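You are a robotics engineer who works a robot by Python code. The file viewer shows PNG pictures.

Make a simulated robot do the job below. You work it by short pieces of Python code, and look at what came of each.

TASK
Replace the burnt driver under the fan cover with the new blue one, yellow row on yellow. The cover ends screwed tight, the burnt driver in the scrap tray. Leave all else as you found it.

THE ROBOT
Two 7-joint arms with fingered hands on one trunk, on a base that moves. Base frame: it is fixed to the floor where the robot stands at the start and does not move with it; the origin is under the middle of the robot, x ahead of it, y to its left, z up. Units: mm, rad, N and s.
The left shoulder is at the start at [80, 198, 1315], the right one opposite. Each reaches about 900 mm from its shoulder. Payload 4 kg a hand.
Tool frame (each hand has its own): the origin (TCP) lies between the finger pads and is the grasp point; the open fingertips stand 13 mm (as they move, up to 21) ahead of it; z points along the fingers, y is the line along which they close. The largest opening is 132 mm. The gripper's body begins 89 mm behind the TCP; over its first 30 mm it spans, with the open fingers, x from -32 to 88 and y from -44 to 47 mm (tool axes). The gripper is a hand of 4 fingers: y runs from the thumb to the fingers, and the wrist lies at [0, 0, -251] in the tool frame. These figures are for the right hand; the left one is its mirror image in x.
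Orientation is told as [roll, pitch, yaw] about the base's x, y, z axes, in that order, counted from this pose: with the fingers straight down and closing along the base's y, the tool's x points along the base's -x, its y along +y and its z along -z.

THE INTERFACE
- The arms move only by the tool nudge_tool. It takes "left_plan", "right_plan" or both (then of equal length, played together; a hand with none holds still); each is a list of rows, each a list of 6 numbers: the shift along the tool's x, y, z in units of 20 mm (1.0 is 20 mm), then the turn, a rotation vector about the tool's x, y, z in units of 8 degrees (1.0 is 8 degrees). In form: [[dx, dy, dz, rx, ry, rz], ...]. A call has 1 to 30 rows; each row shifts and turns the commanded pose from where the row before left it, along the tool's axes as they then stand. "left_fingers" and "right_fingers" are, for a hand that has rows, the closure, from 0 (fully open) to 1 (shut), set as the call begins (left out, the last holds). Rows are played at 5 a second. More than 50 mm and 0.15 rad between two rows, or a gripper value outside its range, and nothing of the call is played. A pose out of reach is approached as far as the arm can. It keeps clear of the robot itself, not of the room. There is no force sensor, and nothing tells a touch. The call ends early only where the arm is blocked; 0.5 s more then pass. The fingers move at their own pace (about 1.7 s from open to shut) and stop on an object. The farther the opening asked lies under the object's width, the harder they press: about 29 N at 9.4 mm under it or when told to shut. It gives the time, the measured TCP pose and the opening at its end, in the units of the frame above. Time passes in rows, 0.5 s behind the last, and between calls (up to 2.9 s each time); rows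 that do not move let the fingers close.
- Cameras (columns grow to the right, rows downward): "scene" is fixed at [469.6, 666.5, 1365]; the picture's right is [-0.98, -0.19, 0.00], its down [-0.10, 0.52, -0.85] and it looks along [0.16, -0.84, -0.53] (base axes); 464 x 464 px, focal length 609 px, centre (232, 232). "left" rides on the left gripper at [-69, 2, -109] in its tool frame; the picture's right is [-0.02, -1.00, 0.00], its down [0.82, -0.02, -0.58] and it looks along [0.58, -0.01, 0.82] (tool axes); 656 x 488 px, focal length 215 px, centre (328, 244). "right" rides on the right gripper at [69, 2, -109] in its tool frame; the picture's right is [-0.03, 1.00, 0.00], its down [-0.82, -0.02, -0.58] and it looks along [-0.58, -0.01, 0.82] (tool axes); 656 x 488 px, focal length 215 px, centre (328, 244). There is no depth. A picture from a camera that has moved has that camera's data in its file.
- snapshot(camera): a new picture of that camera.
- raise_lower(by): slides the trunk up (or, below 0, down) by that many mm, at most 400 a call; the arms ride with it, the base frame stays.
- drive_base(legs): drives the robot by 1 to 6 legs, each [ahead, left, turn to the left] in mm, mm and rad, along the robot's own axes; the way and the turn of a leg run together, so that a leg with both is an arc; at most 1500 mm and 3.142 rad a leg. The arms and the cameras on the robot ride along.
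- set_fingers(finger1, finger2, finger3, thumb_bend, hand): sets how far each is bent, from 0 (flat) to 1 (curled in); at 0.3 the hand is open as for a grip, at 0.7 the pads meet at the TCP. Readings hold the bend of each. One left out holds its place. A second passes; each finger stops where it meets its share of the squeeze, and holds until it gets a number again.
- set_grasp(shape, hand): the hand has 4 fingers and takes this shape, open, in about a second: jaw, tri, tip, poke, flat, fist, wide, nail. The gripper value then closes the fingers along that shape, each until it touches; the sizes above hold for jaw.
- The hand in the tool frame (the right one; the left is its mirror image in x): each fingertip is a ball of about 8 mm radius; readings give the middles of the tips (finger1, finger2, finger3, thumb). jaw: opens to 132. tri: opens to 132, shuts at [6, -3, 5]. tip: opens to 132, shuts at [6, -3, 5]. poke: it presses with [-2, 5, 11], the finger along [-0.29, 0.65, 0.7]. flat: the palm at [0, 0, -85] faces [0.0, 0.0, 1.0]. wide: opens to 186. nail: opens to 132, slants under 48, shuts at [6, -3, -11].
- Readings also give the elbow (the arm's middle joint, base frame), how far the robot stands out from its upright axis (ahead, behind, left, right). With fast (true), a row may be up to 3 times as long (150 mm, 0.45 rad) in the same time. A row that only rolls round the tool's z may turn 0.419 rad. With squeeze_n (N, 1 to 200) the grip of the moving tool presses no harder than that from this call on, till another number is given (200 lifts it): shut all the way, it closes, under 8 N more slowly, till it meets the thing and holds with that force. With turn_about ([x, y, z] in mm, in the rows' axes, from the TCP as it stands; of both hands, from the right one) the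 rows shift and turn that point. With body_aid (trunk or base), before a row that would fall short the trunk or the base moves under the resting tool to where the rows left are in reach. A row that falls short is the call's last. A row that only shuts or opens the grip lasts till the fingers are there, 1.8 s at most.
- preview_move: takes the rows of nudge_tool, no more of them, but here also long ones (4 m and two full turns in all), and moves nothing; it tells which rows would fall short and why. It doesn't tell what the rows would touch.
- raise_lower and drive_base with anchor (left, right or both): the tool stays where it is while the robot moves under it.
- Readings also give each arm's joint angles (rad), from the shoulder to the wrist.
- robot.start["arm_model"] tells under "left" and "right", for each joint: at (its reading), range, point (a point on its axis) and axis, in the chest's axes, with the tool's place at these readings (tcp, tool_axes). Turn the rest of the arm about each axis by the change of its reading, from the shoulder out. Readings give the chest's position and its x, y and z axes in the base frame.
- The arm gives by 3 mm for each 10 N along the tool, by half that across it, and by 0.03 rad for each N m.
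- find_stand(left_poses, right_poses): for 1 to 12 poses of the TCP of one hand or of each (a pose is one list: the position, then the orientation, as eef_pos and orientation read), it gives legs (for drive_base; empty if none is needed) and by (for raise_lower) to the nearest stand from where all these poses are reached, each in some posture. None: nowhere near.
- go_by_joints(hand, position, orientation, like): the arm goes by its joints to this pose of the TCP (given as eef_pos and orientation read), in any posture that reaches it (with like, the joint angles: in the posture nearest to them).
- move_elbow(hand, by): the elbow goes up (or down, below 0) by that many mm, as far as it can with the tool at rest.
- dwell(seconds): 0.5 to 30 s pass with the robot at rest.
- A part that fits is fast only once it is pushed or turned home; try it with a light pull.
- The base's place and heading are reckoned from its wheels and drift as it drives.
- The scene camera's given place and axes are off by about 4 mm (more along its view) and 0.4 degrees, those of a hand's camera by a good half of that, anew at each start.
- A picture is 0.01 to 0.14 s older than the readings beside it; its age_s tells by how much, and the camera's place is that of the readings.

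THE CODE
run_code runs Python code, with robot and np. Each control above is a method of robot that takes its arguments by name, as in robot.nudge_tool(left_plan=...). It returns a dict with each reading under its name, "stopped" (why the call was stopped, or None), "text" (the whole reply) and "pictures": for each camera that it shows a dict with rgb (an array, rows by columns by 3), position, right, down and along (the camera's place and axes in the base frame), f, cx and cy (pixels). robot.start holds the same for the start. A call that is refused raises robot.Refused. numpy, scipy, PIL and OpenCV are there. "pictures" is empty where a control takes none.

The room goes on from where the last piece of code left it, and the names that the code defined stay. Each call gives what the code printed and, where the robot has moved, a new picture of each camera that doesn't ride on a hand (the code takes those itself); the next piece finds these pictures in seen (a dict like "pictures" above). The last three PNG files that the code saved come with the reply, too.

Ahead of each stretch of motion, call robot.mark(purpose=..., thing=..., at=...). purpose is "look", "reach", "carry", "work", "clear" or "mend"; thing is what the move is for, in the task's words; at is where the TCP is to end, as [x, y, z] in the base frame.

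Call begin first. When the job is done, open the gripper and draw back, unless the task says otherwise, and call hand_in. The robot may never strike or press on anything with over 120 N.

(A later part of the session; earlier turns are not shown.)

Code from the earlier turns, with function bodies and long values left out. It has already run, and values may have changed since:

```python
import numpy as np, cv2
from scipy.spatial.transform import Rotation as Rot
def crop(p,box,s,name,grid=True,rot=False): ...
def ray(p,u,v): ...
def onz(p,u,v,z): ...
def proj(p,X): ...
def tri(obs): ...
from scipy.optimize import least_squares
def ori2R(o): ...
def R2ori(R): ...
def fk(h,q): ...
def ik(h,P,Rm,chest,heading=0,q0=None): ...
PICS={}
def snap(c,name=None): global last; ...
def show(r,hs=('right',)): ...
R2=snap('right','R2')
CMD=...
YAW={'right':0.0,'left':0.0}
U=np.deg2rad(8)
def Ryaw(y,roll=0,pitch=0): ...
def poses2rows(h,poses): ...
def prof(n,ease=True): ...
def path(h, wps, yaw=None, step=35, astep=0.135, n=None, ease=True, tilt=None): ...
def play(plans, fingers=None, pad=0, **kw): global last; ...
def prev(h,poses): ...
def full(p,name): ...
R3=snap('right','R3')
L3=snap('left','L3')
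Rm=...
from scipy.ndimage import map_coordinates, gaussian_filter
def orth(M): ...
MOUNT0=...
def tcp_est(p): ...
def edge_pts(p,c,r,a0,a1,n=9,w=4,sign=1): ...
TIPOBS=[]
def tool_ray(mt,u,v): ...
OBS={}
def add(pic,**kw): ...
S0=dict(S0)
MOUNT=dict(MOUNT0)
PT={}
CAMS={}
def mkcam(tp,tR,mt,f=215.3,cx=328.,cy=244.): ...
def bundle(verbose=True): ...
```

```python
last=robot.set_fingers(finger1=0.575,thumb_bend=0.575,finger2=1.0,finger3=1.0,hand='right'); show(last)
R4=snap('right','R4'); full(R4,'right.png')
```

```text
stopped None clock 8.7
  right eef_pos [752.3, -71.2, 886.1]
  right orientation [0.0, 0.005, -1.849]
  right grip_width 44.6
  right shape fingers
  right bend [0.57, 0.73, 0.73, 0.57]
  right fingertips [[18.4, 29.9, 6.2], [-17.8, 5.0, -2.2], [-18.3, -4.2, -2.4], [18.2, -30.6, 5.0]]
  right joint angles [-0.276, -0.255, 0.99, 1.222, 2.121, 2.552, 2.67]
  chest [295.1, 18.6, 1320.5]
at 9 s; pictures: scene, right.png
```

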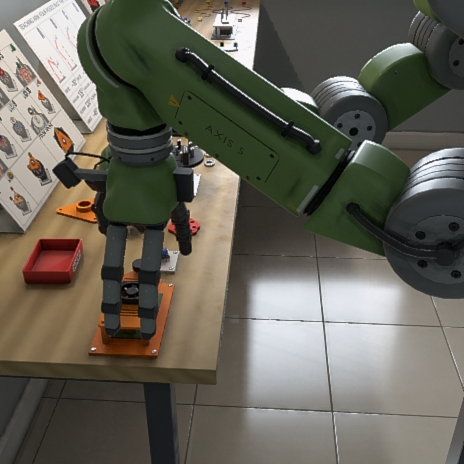

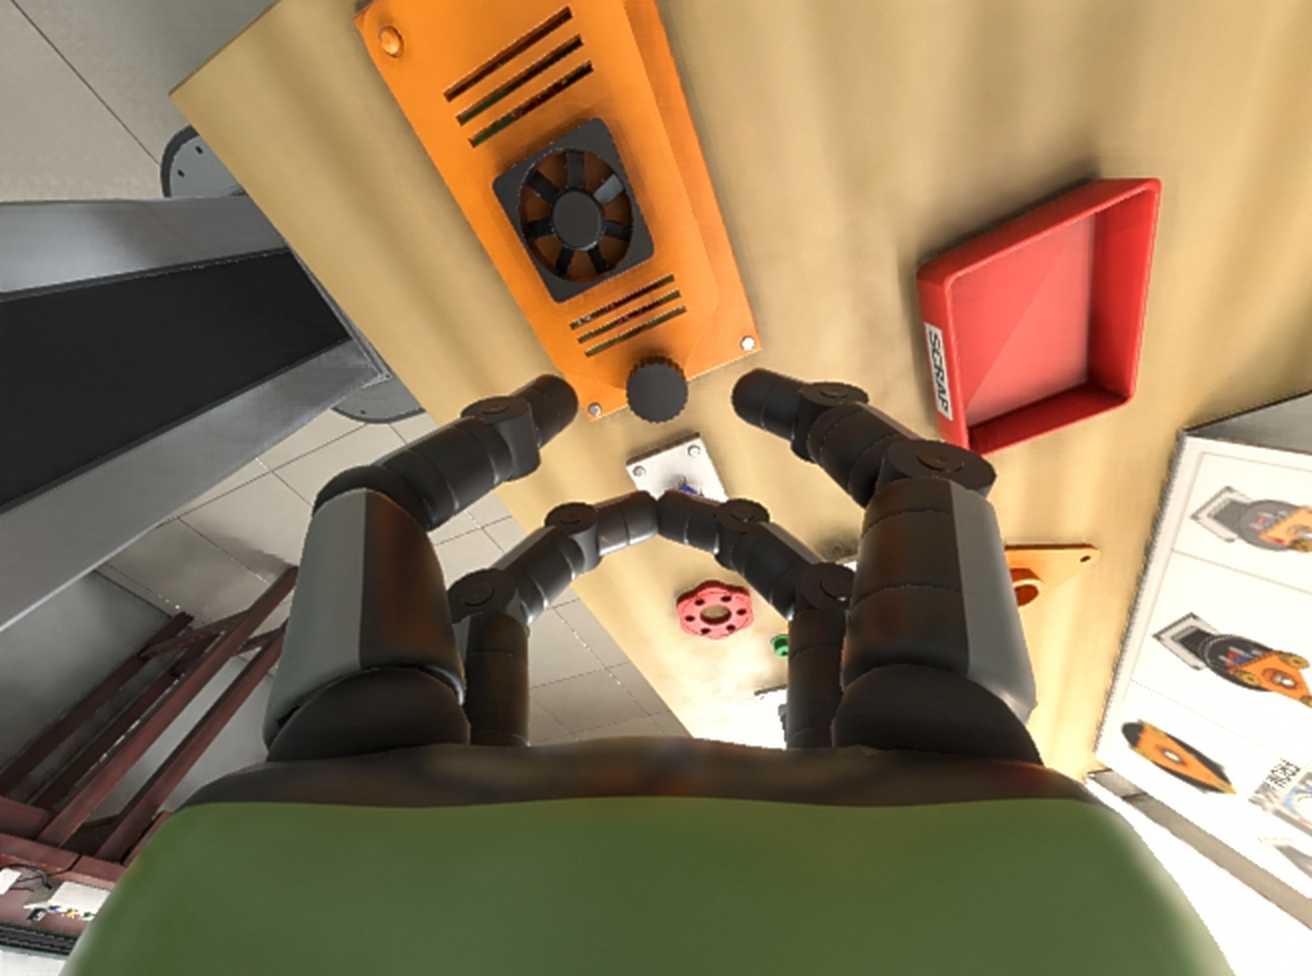

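```python
OFF={'right':CAMS['R3']['tp']-CMD['right'][0]}; print(OFF)
KN=PT['knob'].copy()
PIN=np.array([18.,0,5.5])
def tcp_for(pt,yaw,h='right',pin=PIN): return np.array(pt,float)-Ryaw(yaw)@pin-OFF[h]
tgt=tcp_for([KN[0],KN[1],832.6],-1.85); print(tgt)
pl=path('right',[[tgt[0]+0.5,tgt[1]+2,860],tgt],step=14)
prev('right',pl[0])
r=play({'right':pl}); show(r)
R5=snap('right','R5'); full(R5,'right.png'); crop(R5,(250,140,400,280),8,'a.png')
L5=snap('left','L5'); crop(L5,(516,0,656,140),8,'b.png')
```

```text
{'right': array([-1.114, -0.262,  1.643])}
[751.34  -87.169 836.457]
every row is in reach
right fingertips at the last pose, as now bent (base frame): [[784.0, -78.0, 831.0], [750.0, -106.0, 839.0], [740.0, -103.0, 839.0], [726.0, -62.0, 832.0]]
right rows 5 cmd [751.34  -87.169 836.457] yaw -1.85 err [-2.24  -1.031  0.543] [0.005 0.001 0.001] width 44.6
stopped None clock 10.2
  right eef_pos [749.1, -88.2, 837.0]
  right orientation [-0.002, 0.005, -1.849]
  right grip_width 44.6
  right shape fingers
  right bend [0.57, 0.73, 0.73, 0.57]
  right fingertips [[18.4, 29.9, 6.2], [-17.8, 5.0, -2.2], [-18.3, -4.2, -2.4], [18.2, -30.6, 5.0]]
  right joint angles [-0.236, -0.234, 0.808, 1.286, 2.26, 2.363, 2.77]
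  chest [295.1, 18.5, 1320.6]
at 10 s; pictures: scene, right.png, a.png, b.png
```

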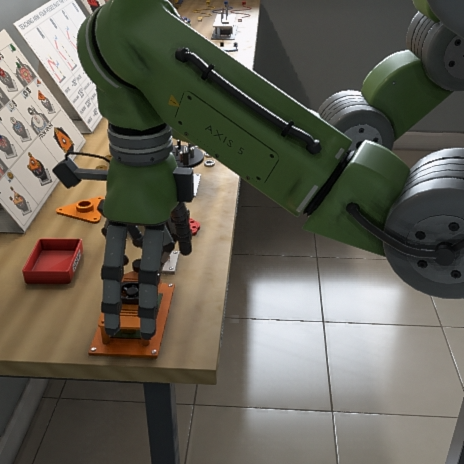

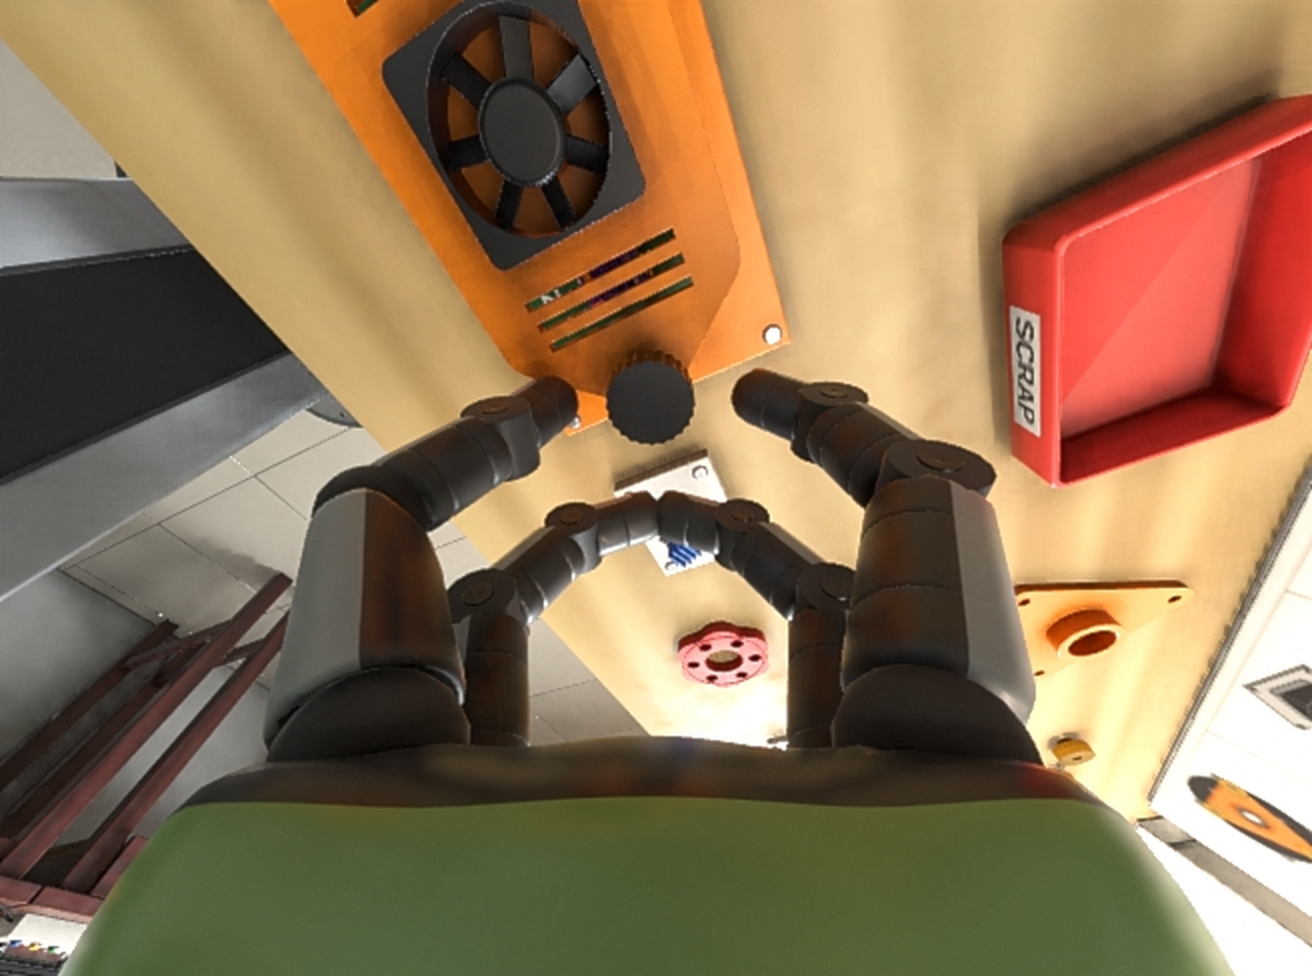

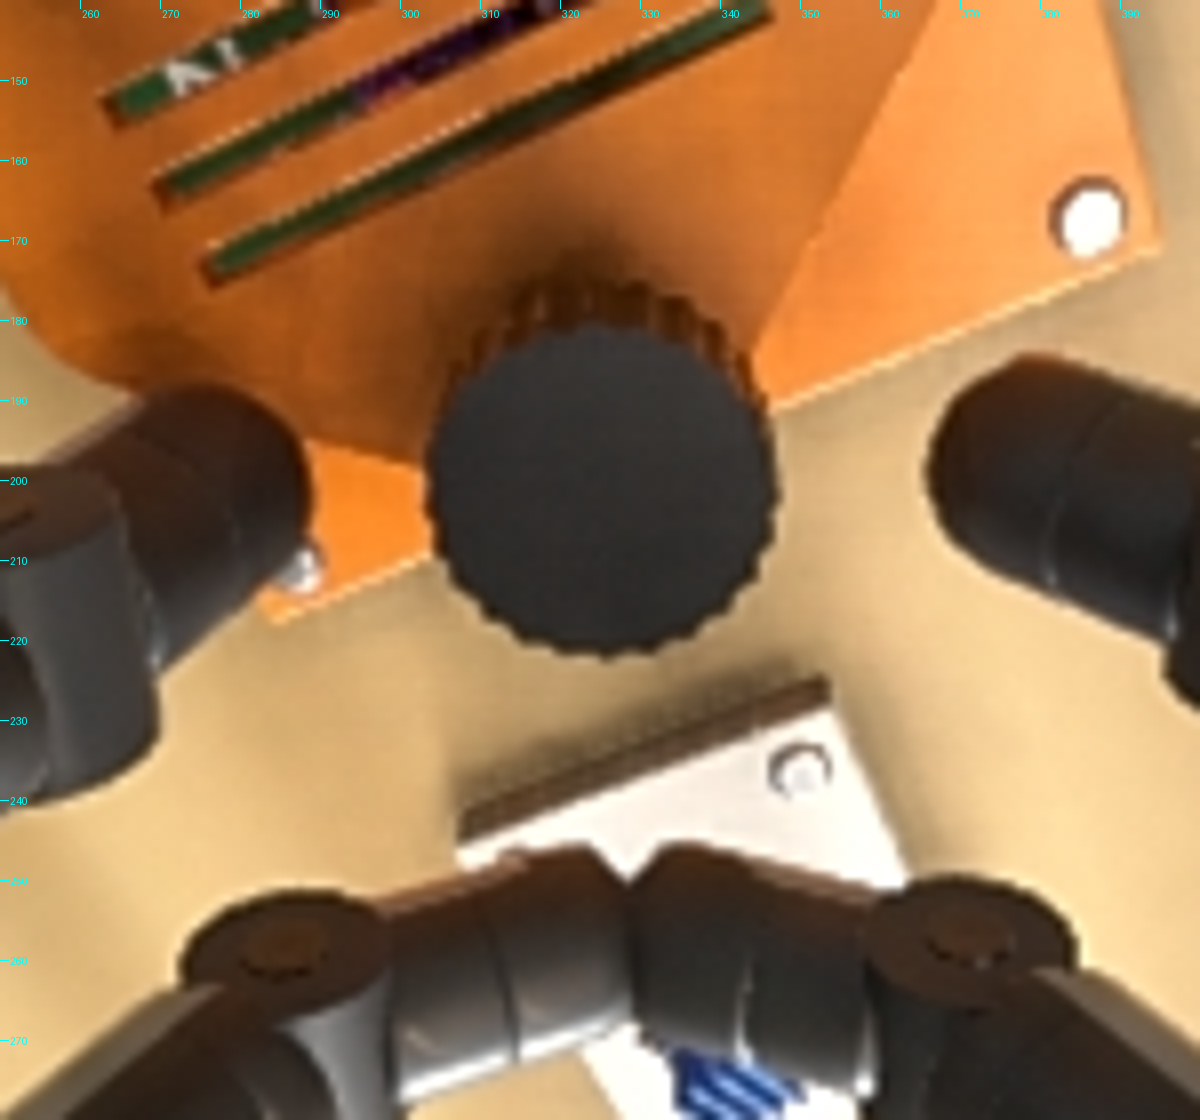

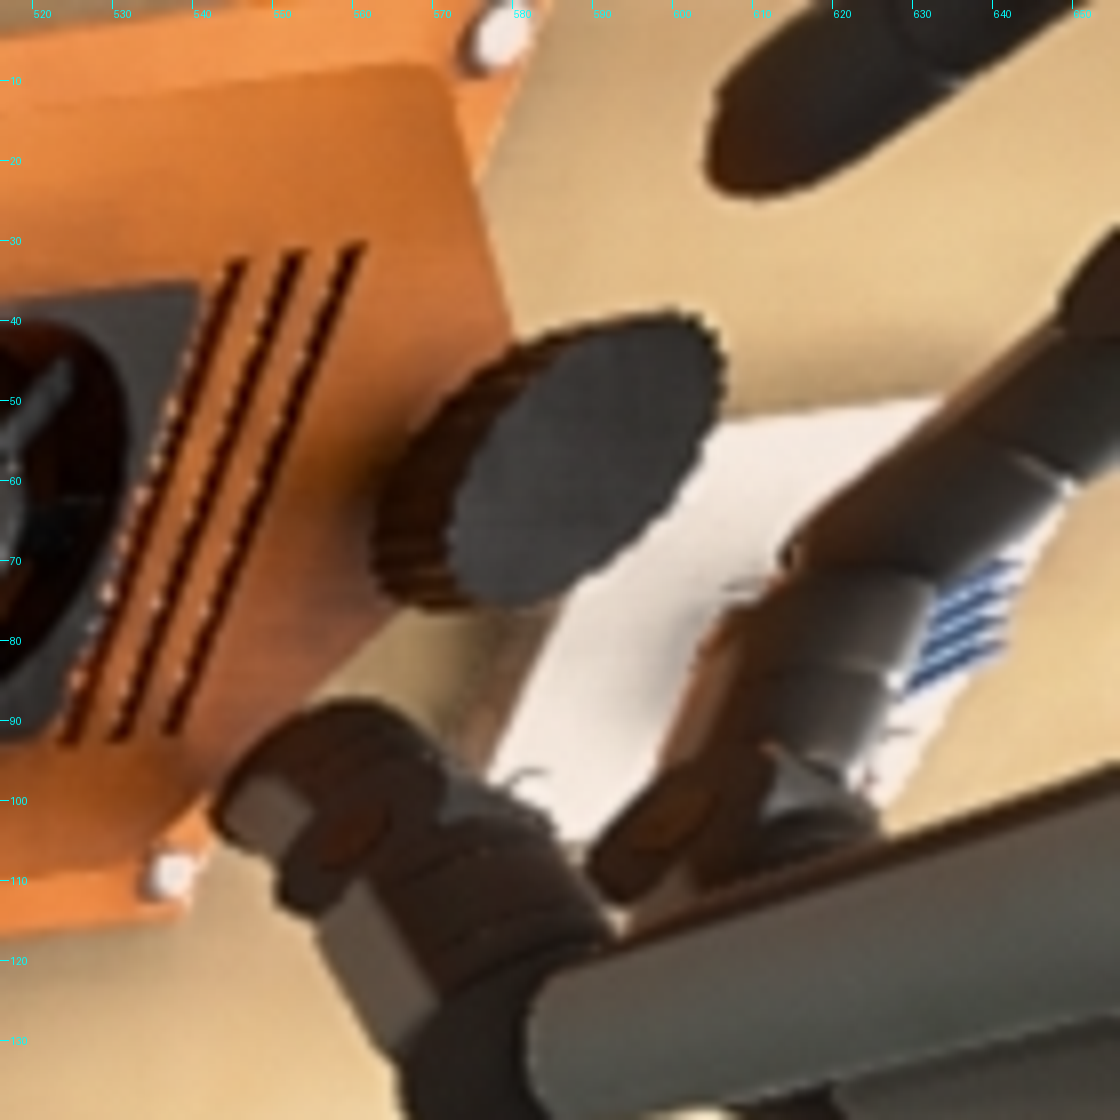

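```python
add('R5',knob=(325.2,201.5),bFR=(386.2,167.0),sFL=(350,236.5),s1n=(276,173.8),s1f=(345.8,140.3),s3n=(263.5,154),hub=(260.3,65.5))
bundle(False)
c=CAMS['R5']; print(c['tp'],R2ori(c['tR']),PT['knob'], 'knob in tool',c['tR'].T@(PT['knob']-c['tp']), 'off',c['tp']-CMD['right'][0])
print({k:np.round(proj(c,PT[k])-OBS[k]['R5'],1) for k in OBS if 'R5' in OBS[k]})
print('dia',np.linalg.norm(onz(c,303,201.5,PT['knob'][2])-onz(c,347.5,201.5,PT['knob'][2])))
robot.mark(purpose='work',thing='thumb screw of the fan cover',at=[float(x) for x in CMD['right'][0]])
last=robot.set_fingers(finger1=0.7,thumb_bend=0.7,hand='right'); show(last)
R6=snap('right','R6'); crop(R6,(250,140,400,280),8,'a.png')
```

```text
[750.276 -88.78  836.754] [-0.002  0.005 -1.849] [755.003 -69.492 837.023] knob in tool [19.846 -0.754 -0.167] off [-1.064 -1.611  0.297]
{'knob': array([0.4, 0.3]), 'hub': array([0. , 0.3]), 'bFR': array([0.1, 0. ]), 's1n': array([-0.4, -0.1]), 's1f': array([-0.1, -0.1]), 's3n': array([-0. , -0.2]), 'sFL': array([ 0. , -0.4])}
dia 24.48012777692125
stopped None clock 11.4
  right eef_pos [744.1, -86.0, 837.3]
  right orientation [-0.007, 0.009, -1.842]
  right grip_width 19.6
  right shape fingers
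  right bend [0.6, 0.73, 0.73, 0.7]
  right fingertips [[18.6, 23.0, 8.9], [-17.8, 5.0, -2.2], [-18.3, -4.2, -2.4], [17.3, -11.0, 8.3]]
  right joint angles [-0.236, -0.241, 0.815, 1.29, 2.262, 2.375, 2.758]
  chest [291.9, 19.5, 1320.2]
at 11 s; pictures: scene, a.png
```

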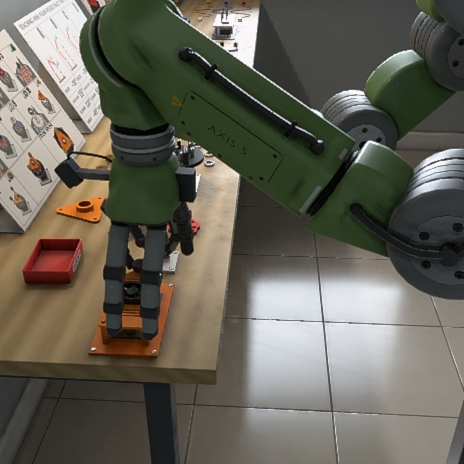

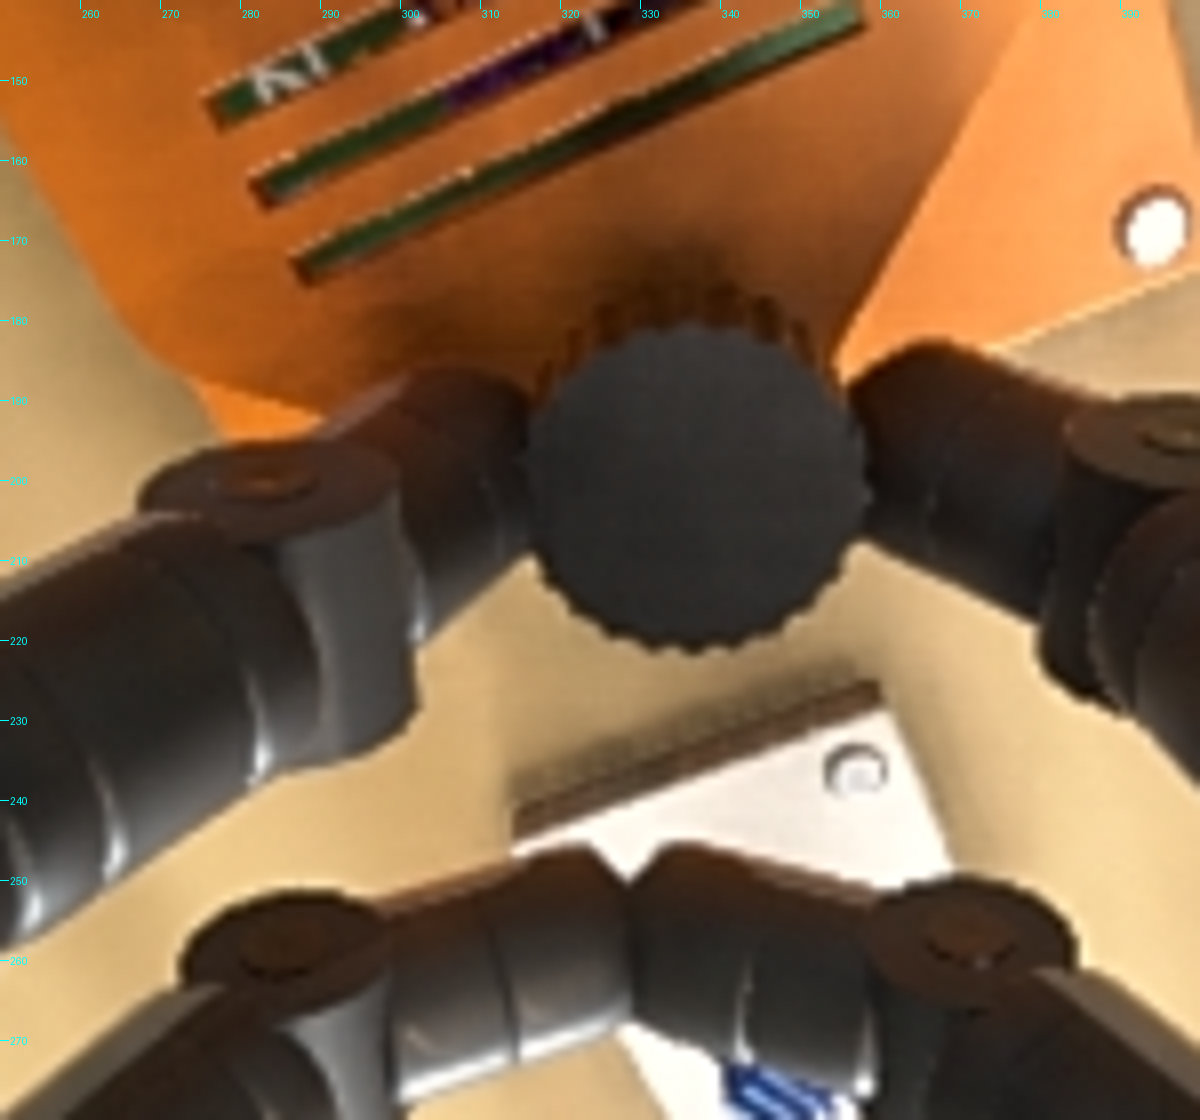

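```python
L6=snap('left','L6'); crop(L6,(516,0,656,140),8,'b.png')
full(R6,'right.png')
print(last['text'])
print(tcp_est(R6)[0], L6['position'], L5['position'])
```

```text
clock: 11.4
left_eef_pos: [657.9, 152.7, 974.7]
left_orientation: [-0.002, -0.004, -0.002]
left_grip_width: 132.0
left_shape: jaw
left_bend: [0.3, 0.3, 0.3, 0.3]
left_fingertips: [[-18.8, 74.0, 5.4], [18.0, 74.4, 5.2], [18.0, -74.1, 4.2], [-17.5, -73.5, 4.7]]
left_joint angles: [-0.222, -0.913, 1.627, 1.347, 1.857, 2.85, -2.635]
left_elbow: [378.6, 215.0, 1115.8]
right_eef_pos: [744.1, -86.0, 837.3]
right_orientation: [-0.007, 0.009, -1.842]
right_grip_width: 19.6
right_shape: fingers
right_bend: [0.6, 0.73, 0.73, 0.7]
right_fingertips: [[18.6, 23.0, 8.9], [-17.8, 5.0, -2.2], [-18.3, -4.2, -2.4], [17.3, -11.0, 8.3]]
right_joint angles: [-0.236, -0.241, 0.815, 1.29, 2.262, 2.375, 2.758]
right_elbow: [452.6, -158.1, 1035.2]
trunk travel left (down, up): [-730.0, 110.0]
robot x, y, heading: [296.3, 18.4, -0.003]
stands out: [513.0, 275.0, 292.0, 279.0]
chest position: [291.9, 19.5, 1320.2]
chest axes: [[1.0, -0.0011, 0.0013], [0.0011, 1.0, -0.0007], [-0.0013, 0.0007, 1.0]]
[744.266 -85.727 838.109] [ 724.   154.9 1084.8] [ 728.2  154.8 1083. ]
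at 11 s; pictures: b.png, right.png
```

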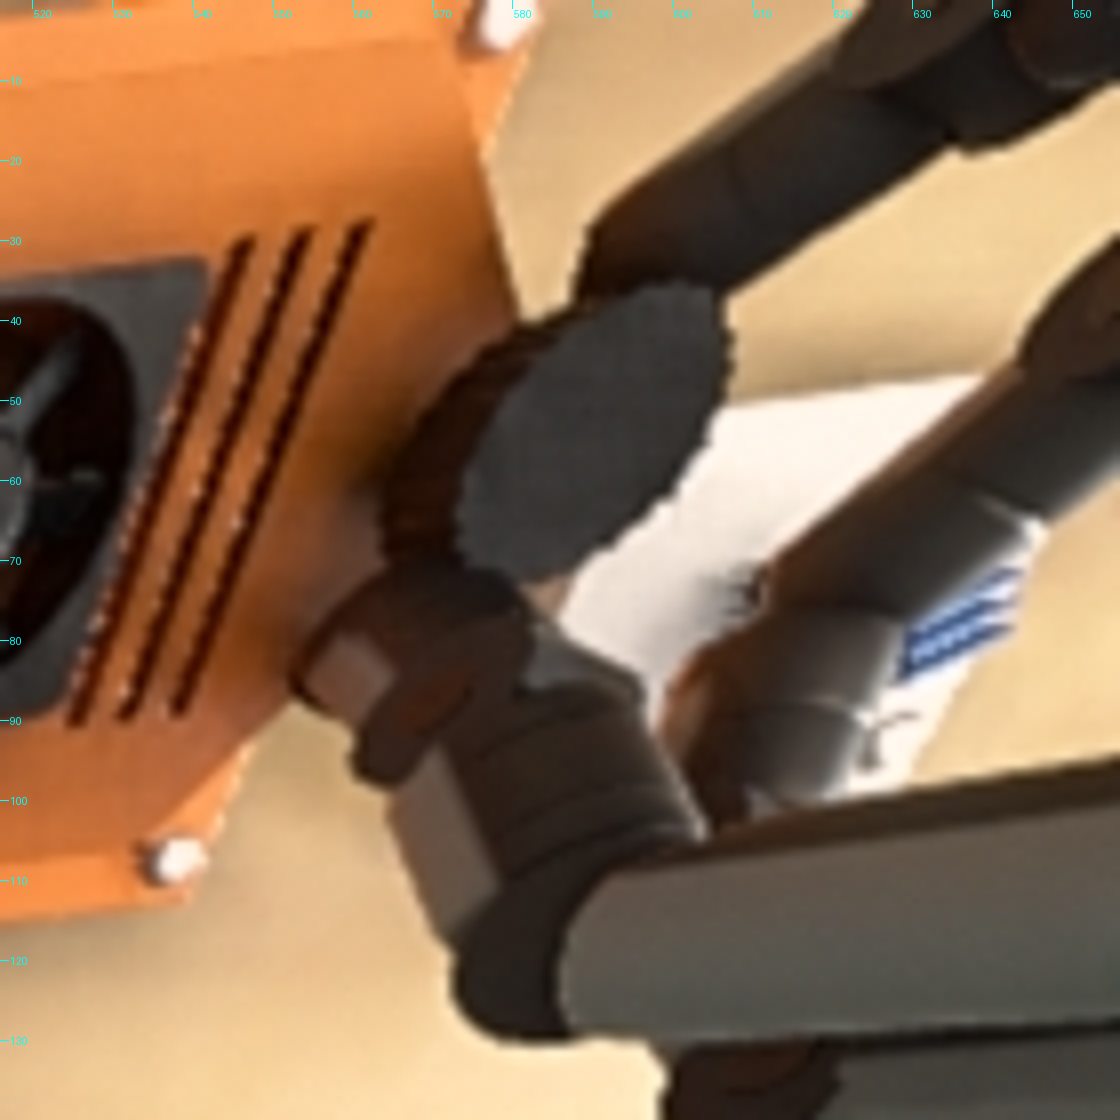

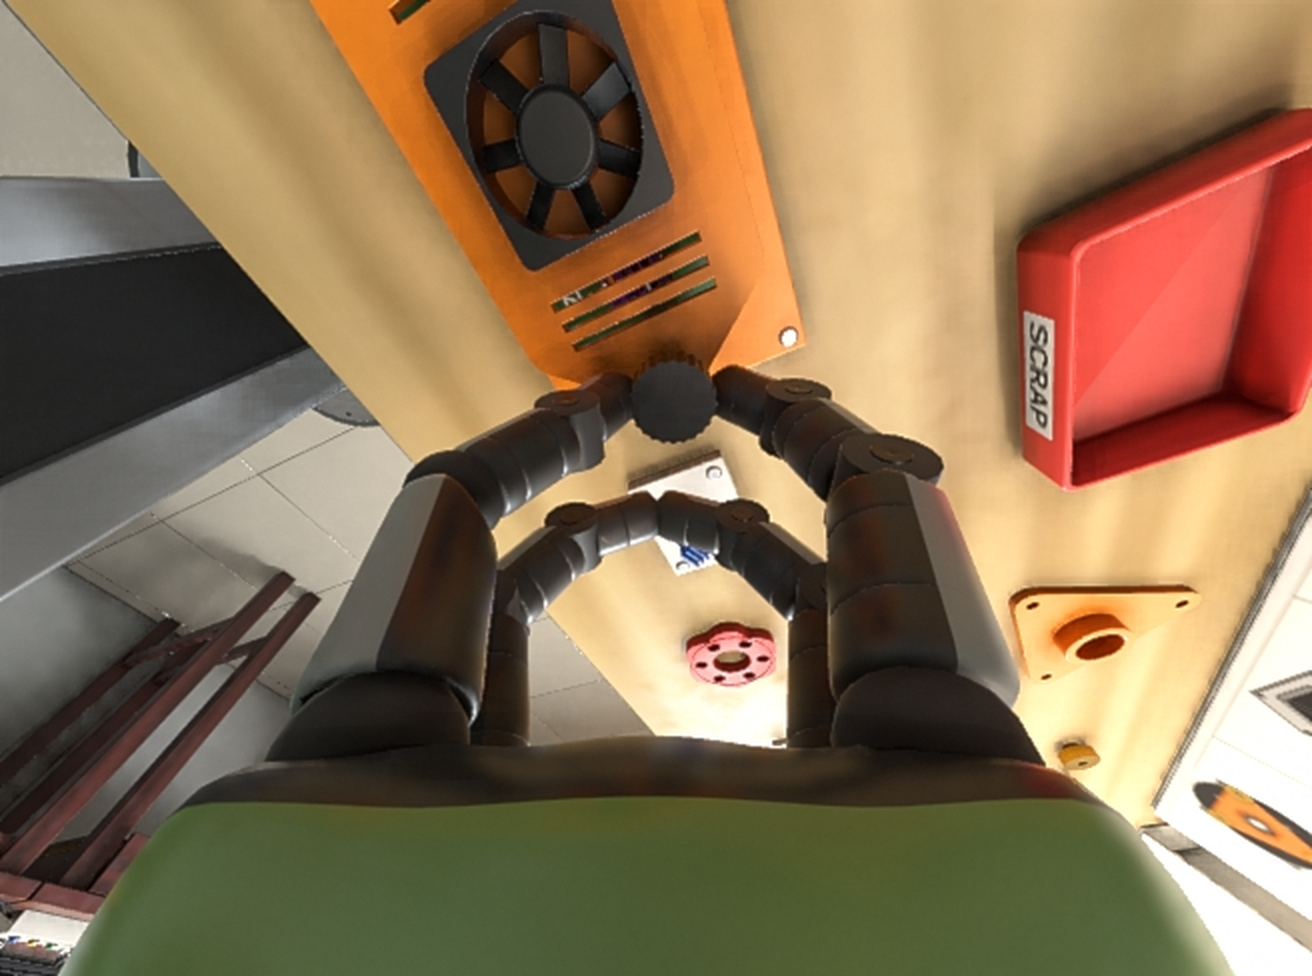

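```python
p,R=CMD['right']
tgt=p+R@np.array([1.6,-0.6,-4.0])
robot.mark(purpose='mend',thing='thumb screw of the fan cover',at=[float(x) for x in tgt])
last=robot.set_fingers(finger1=0.585,thumb_bend=0.585,hand='right'); show(last)
r=play({'right':path('right',[tgt],n=1)})
last=robot.set_fingers(finger1=0.66,thumb_bend=0.66,hand='right'); show(last)
R7=snap('right','R7'); crop(R7,(250,140,400,280),8,'a.png')
print(last['chest axes'],tcp_est(R7)[0]-CMD['right'][0])
```

```text
stopped None clock 12.6
  right eef_pos [749.1, -87.8, 836.3]
  right orientation [-0.002, 0.001, -1.85]
  right grip_width 41.6
  right shape fingers
  right bend [0.58, 0.73, 0.73, 0.58]
  right fingertips [[17.8, 26.8, 6.5], [-17.8, 5.0, -2.2], [-18.3, -4.2, -2.4], [17.8, -28.6, 5.7]]
  right joint angles [-0.237, -0.234, 0.81, 1.285, 2.255, 2.367, 2.77]
  chest [295.6, 19.2, 1321.0]
right rows 1 cmd [751.204 -85.466 840.457] yaw -1.85 err [-1.104 -1.234 -0.657] [ 0.001 -0.     0.001] width 40.2
stopped None clock 14.4
  right eef_pos [748.1, -86.3, 840.1]
  right orientation [-0.003, 0.001, -1.849]
  right grip_width 19.7
  right shape fingers
  right bend [0.63, 0.73, 0.73, 0.66]
  right fingertips [[18.1, 19.5, 6.3], [-17.8, 5.0, -2.2], [-18.3, -4.2, -2.4], [18.4, -16.3, 4.6]]
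  right joint angles [-0.241, -0.236, 0.82, 1.283, 2.244, 2.384, 2.761]
  chest [294.8, 19.7, 1320.2]
[[1.0, -0.0011, -0.0007], [0.0011, 1.0, -0.0003], [0.0007, 0.0003, 1.0]] [-2.521 -1.011 -0.396]
at 14 s; pictures: scene, a.png
```

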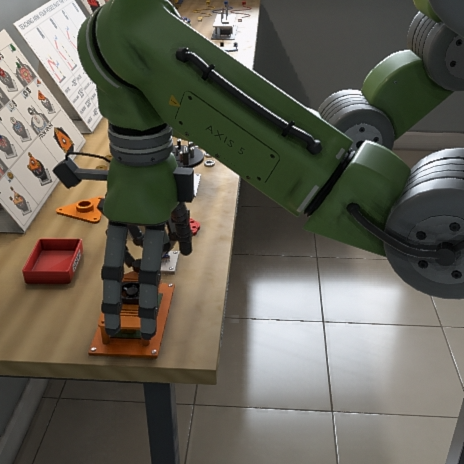

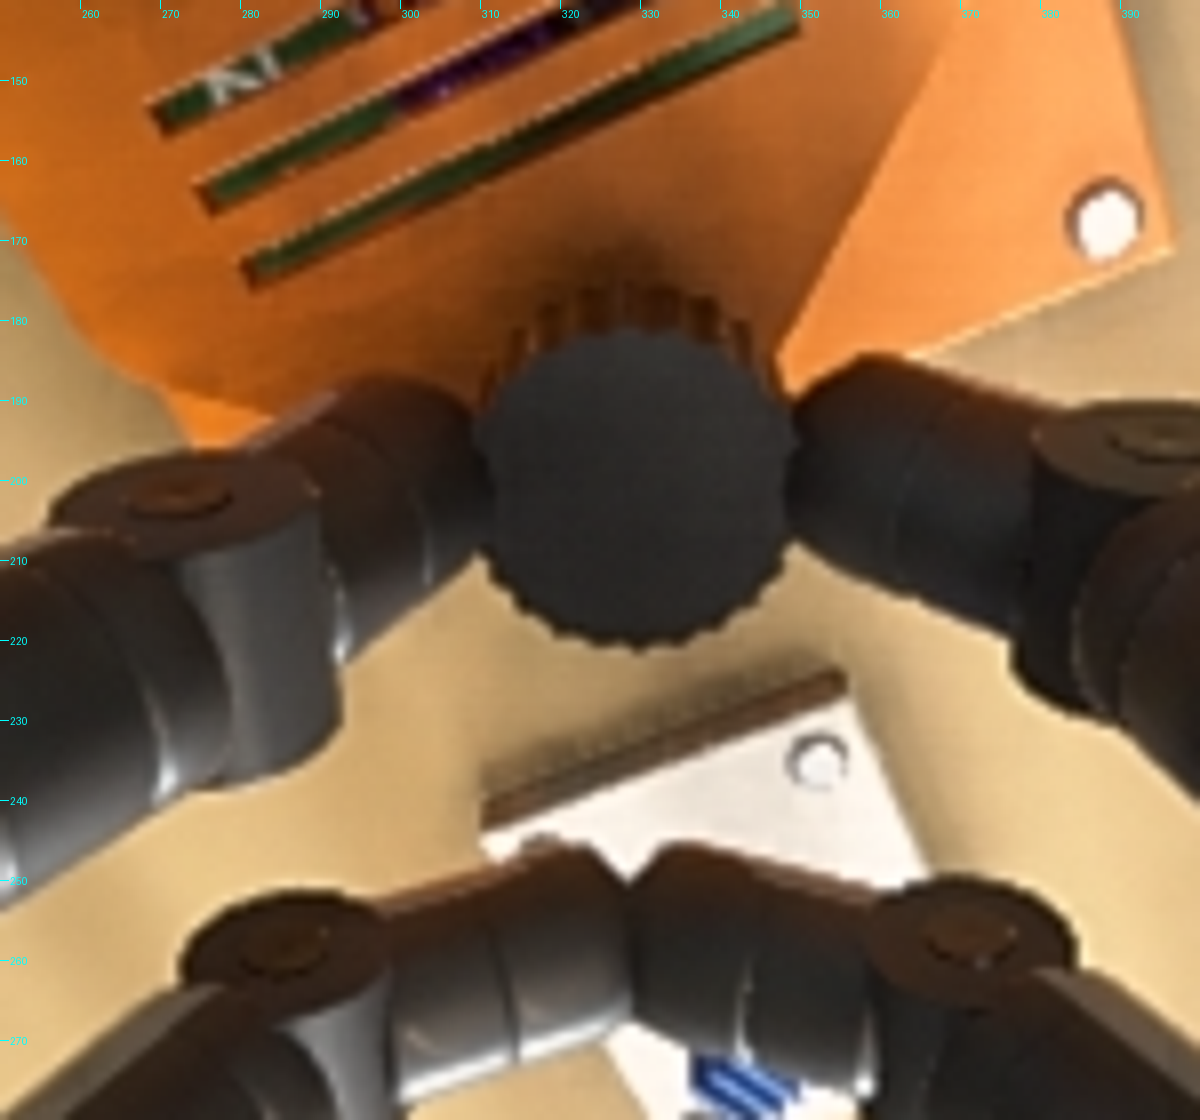

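```python
def twist(h,y1,about,shift=(0,0,0),dz=0.0,rate=0.25,use_about=True,fingers=None,**kw):
    # roll about a vertical axis through the tool point 'about'; shift (world) is blended into the first rows
    global last
    p0,R0_=CMD[h]; y0=YAW[h]; about=np.array(about,float); c=p0+R0_@about
    n=int(np.ceil(abs(y1-y0)/rate))+1; ts=prof(n); poses=[]
    for i,t in enumerate(ts):
        Q=Rot.from_euler('z',(y1-y0)*t).as_matrix()@R0_
        poses.append((c+np.array(shift)*min(1,(i+1)/2)+[0,0,dz*t]-Q@about,Q))
    rows=[];p,R=p0,R0_
    for P,Q in poses:
        d=R.T@((P+Q@about)-(p+R@about)); w=Rot.from_matrix(R.T@Q).as_rotvec()
        row=np.r_[d/20,w/U]; row[np.abs(row)<1e-7]=0; rows.append([float(x) for x in row]); p,R=P,Q
    return poses,rows
about=[18.2,1.5,0]
sh=CMD['right'][1]@np.array([0,-1.2,0])
poses,rows=twist('right',3.75,about,rate=0.25)
print(len(rows),rows[:3])
try:
    print(robot.preview_move(right_plan=rows,turn_about=about)['text'])
except Exception as e: print('E',e)
prev('right',poses)
```

```text
24 [[0.0, 0.0, 0.0, 0.0, 0.0, -0.9717566128870794], [0.0, 0.0, 0.0, 0.0, 0.0, -1.5901471847243112], [0.0, 0.0, 0.0, 0.0, 0.0, -1.766830205249234]]
every row is in reach
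right fingertips at the last pose, as now bent (base frame): [[766.0, -83.0, 835.0], [729.0, -92.0, 843.0], [723.0, -84.0, 843.0], [747.0, -54.0, 836.0]]
every row is in reach
right fingertips at the last pose, as now bent (base frame): [[766.0, -83.0, 835.0], [729.0, -92.0, 843.0], [723.0, -84.0, 843.0], [747.0, -54.0, 836.0]]
at 14 s; pictures: scene
```

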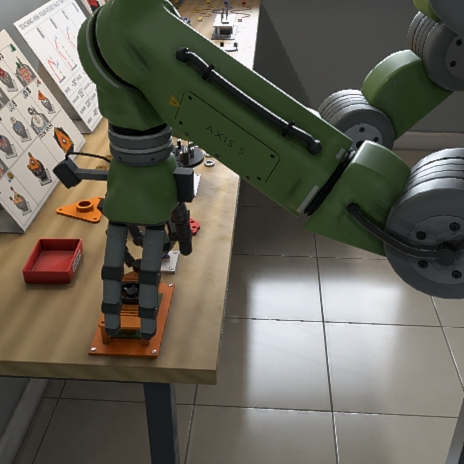

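```python
def do_twist(h,y1,about,rate=0.25,dz=0.0,shift=(0,0,0),**kw):
    global last
    poses,rows=twist(h,y1,about,rate=rate,dz=dz,shift=shift)
    r=robot.nudge_tool(**{h+'_plan':rows},turn_about=[float(x) for x in about],**kw); last=r
    CMD[h]=[poses[-1][0].copy(),poses[-1][1].copy()]; YAW[h]=y1
    e=np.array(r[h+'_eef_pos'])-CMD[h][0]; w=Rot.from_matrix(ori2R(r[h+'_orientation'])@CMD[h][1].T).as_rotvec()
    print(h,'rows',len(rows),'cmd',CMD[h][0],'err',e,w,'stopped',r['stopped']); return r
about=[18.2,1.0,0]
robot.mark(purpose='work',thing='thumb screw of the fan cover',at=[float(x) for x in twist('right',3.75,about)[0][-1][0]])
r=do_twist('right',3.75,about); show(r); print(r['chest axes'])
R8=snap('right','R8'); crop(R8,(250,140,400,280),8,'a.png'); full(R8,'right.png')
L8=snap('left','L8'); crop(L8,(516,0,656,140),8,'b.png')
```

```text
Traceback (most recent call last):
  File "code21", line 11, in <module>
    r=do_twist('right',3.75,about); show(r); print(r['chest axes'])
  File "code21", line 5, in do_twist
    r=robot.nudge_tool(**{h+'_plan':rows},turn_about=[float(x) for x in about],**kw); last=r
Refused: row 2 steps farther than a row can; nothing moved
at 14 s; pictures: scene
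```

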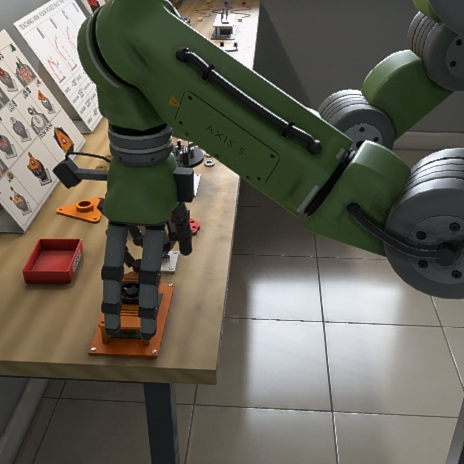

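```python
r=do_twist('right',1.0,about,rate=0.143); show(r); print(r['chest axes'])
R8=snap('right','R8'); crop(R8,(250,140,400,280),8,'a.png'); full(R8,'right.png')
L8=snap('left','L8'); crop(L8,(516,0,656,140),8,'b.png')
```

```text
right rows 21 cmd [767.856 -53.472 840.457] err [-2.456 -2.528 -1.457] [0.003 0.001 0.004] stopped None
stopped None clock 19.2
  right eef_pos [765.4, -56.0, 839.0]
  right orientation [0.002, -0.002, 1.004]
  right grip_width 20.1
  right shape fingers
  right bend [0.62, 0.73, 0.73, 0.65]
  right fingertips [[17.3, 20.6, 7.0], [-17.8, 5.0, -2.2], [-18.3, -4.2, -2.4], [18.9, -14.3, 3.7]]
  right joint angles [-0.305, -0.272, 1.107, 0.895, 2.4, 2.145, 0.127]
  chest [296.1, 17.6, 1328.0]
[[1.0, -0.0012, -0.0017], [0.0012, 1.0, 0.0003], [0.0017, -0.0003, 1.0]]
at 19 s; pictures: scene, a.png, right.png, b.png
```

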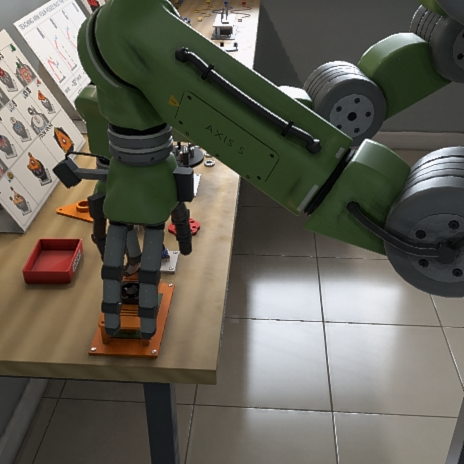

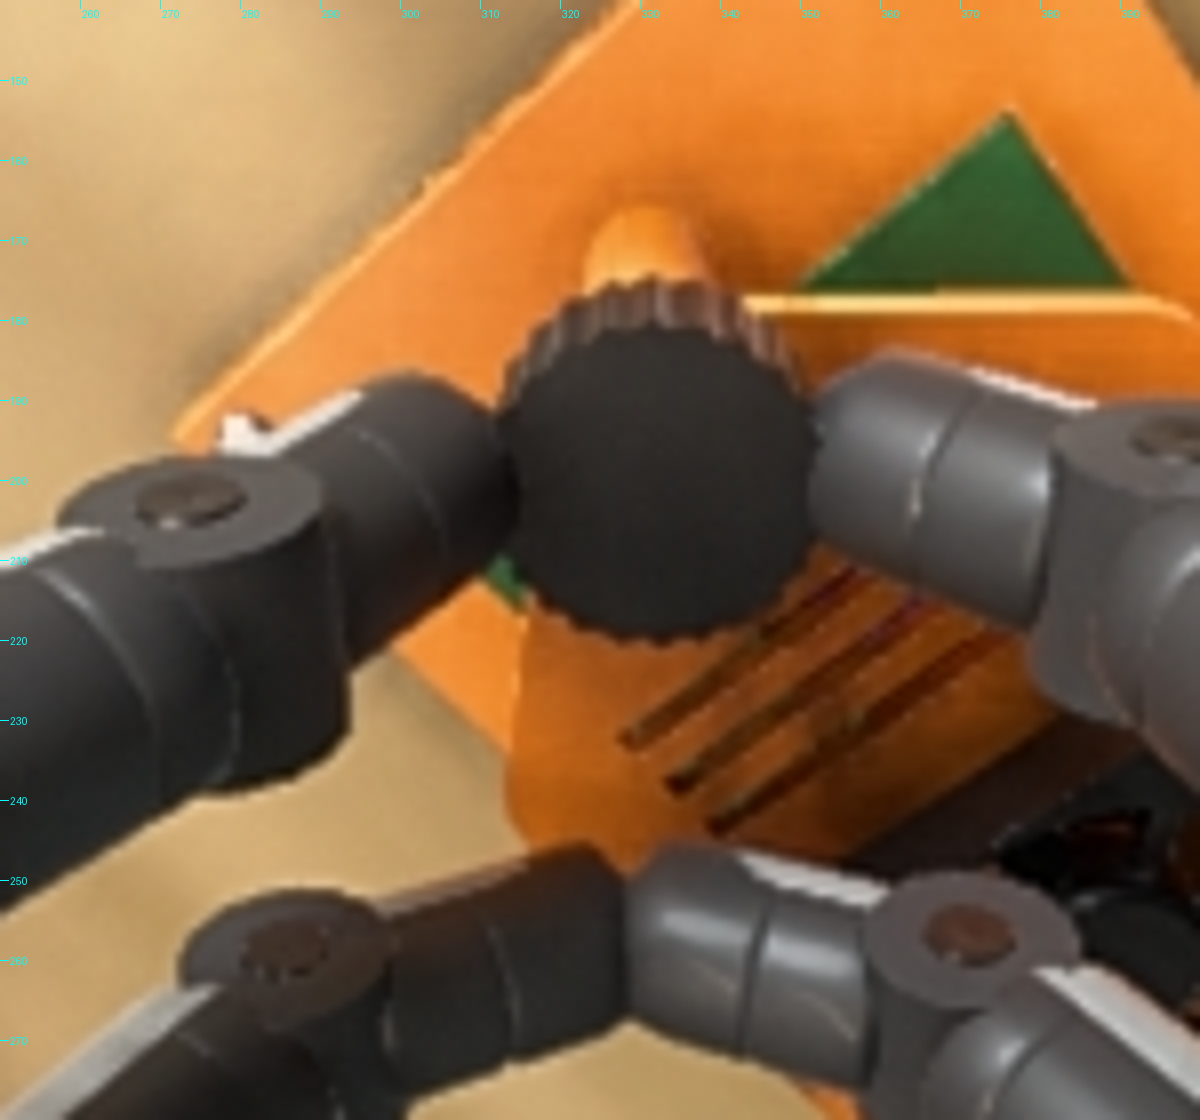

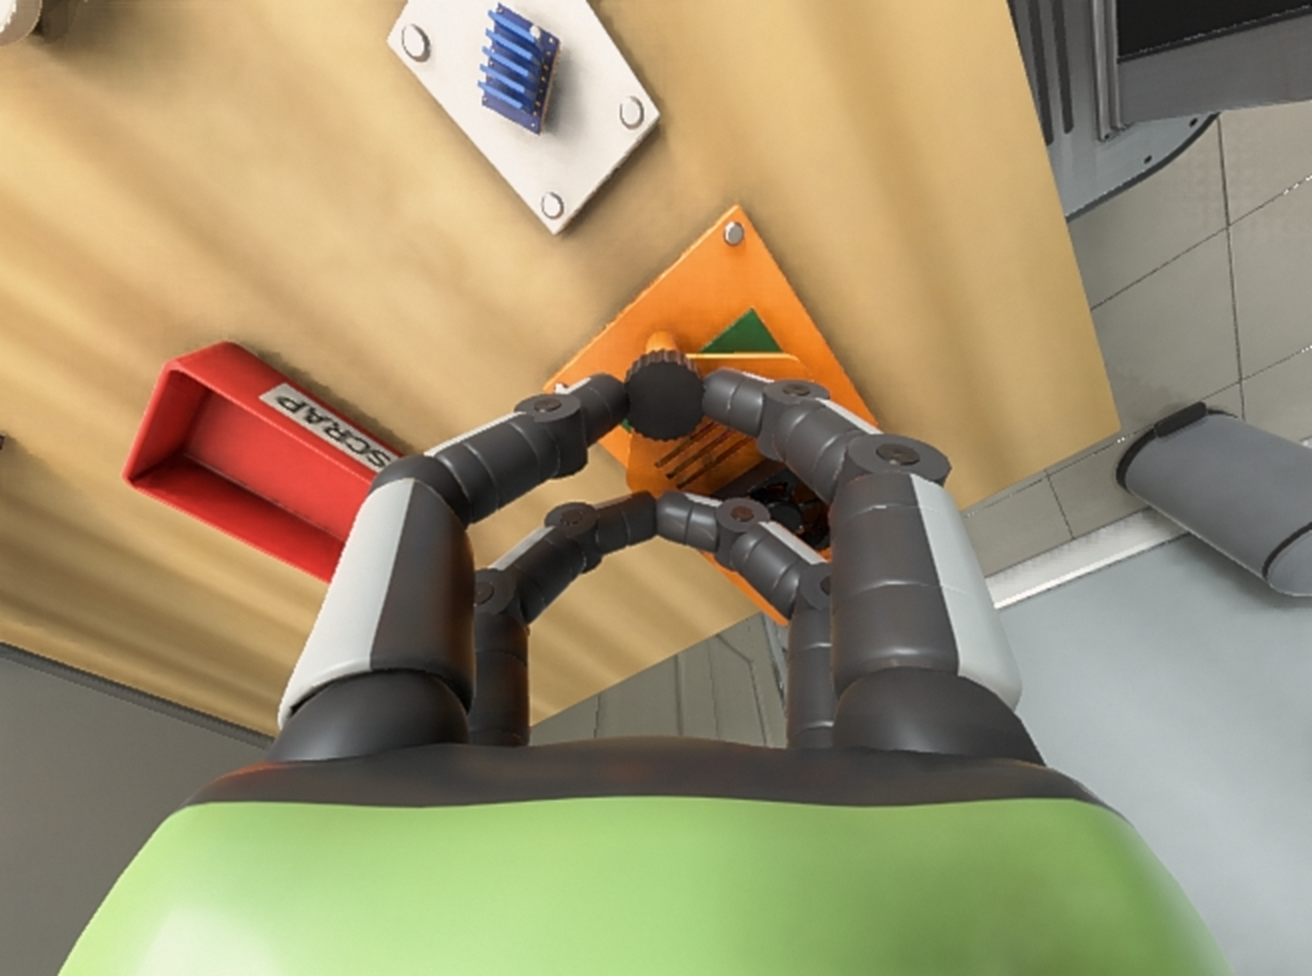

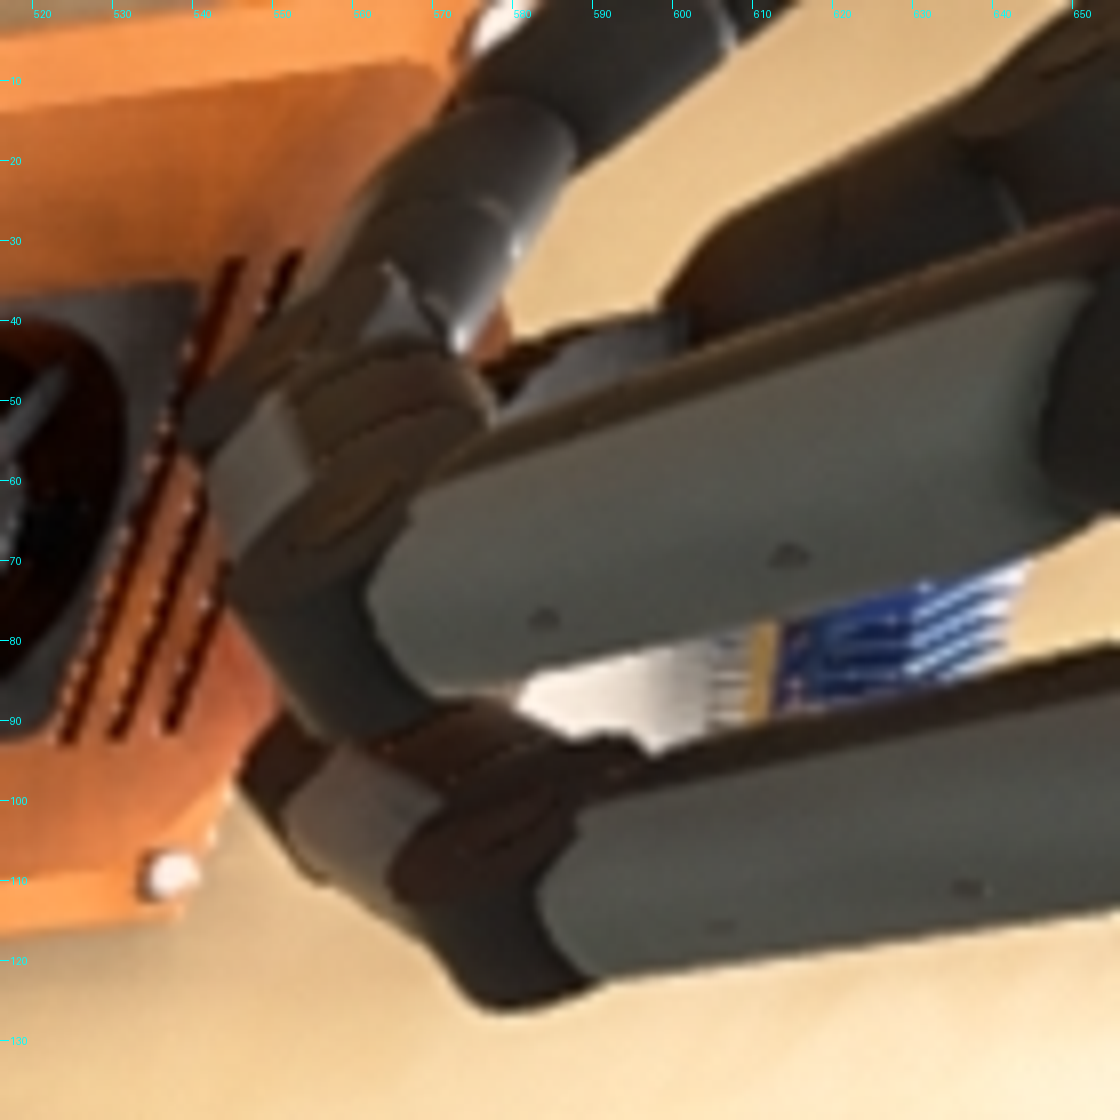

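```python
poses,rows=twist('right',3.95,about,rate=0.143); prev('right',poses)
r=do_twist('right',3.95,about,rate=0.143); show(r); print(r['chest axes'])
R9=snap('right','R9'); crop(R9,(250,140,400,280),8,'a.png'); full(R9,'right.png')
L9=snap('left','L9'); crop(L9,(516,0,656,140),8,'b.png')
```

```text
every row is in reach
right fingertips at the last pose, as now bent (base frame): [[770.0, -82.0, 834.0], [734.0, -97.0, 843.0], [726.0, -90.0, 843.0], [745.0, -57.0, 837.0]]
right rows 22 cmd [743.888 -80.718 840.457] err [-5.188  1.118  0.443] [-0.001  0.001  0.006] stopped None
stopped None clock 23.9
  right eef_pos [738.7, -79.6, 840.9]
  right orientation [0.0, -0.001, -2.327]
  right grip_width 20.0
  right shape fingers
  right bend [0.62, 0.73, 0.73, 0.65]
  right fingertips [[18.2, 20.3, 7.3], [-17.8, 5.0, -2.2], [-18.3, -4.2, -2.4], [17.8, -14.1, 4.0]]
  right joint angles [-0.262, -0.524, 1.464, 0.675, 2.492, 1.979, -2.777]
  chest [293.5, 19.4, 1329.0]
[[1.0, -0.0012, -0.0001], [0.0012, 1.0, -0.0005], [0.0001, 0.0005, 1.0]]
at 24 s; pictures: scene, a.png, right.png, b.png
```

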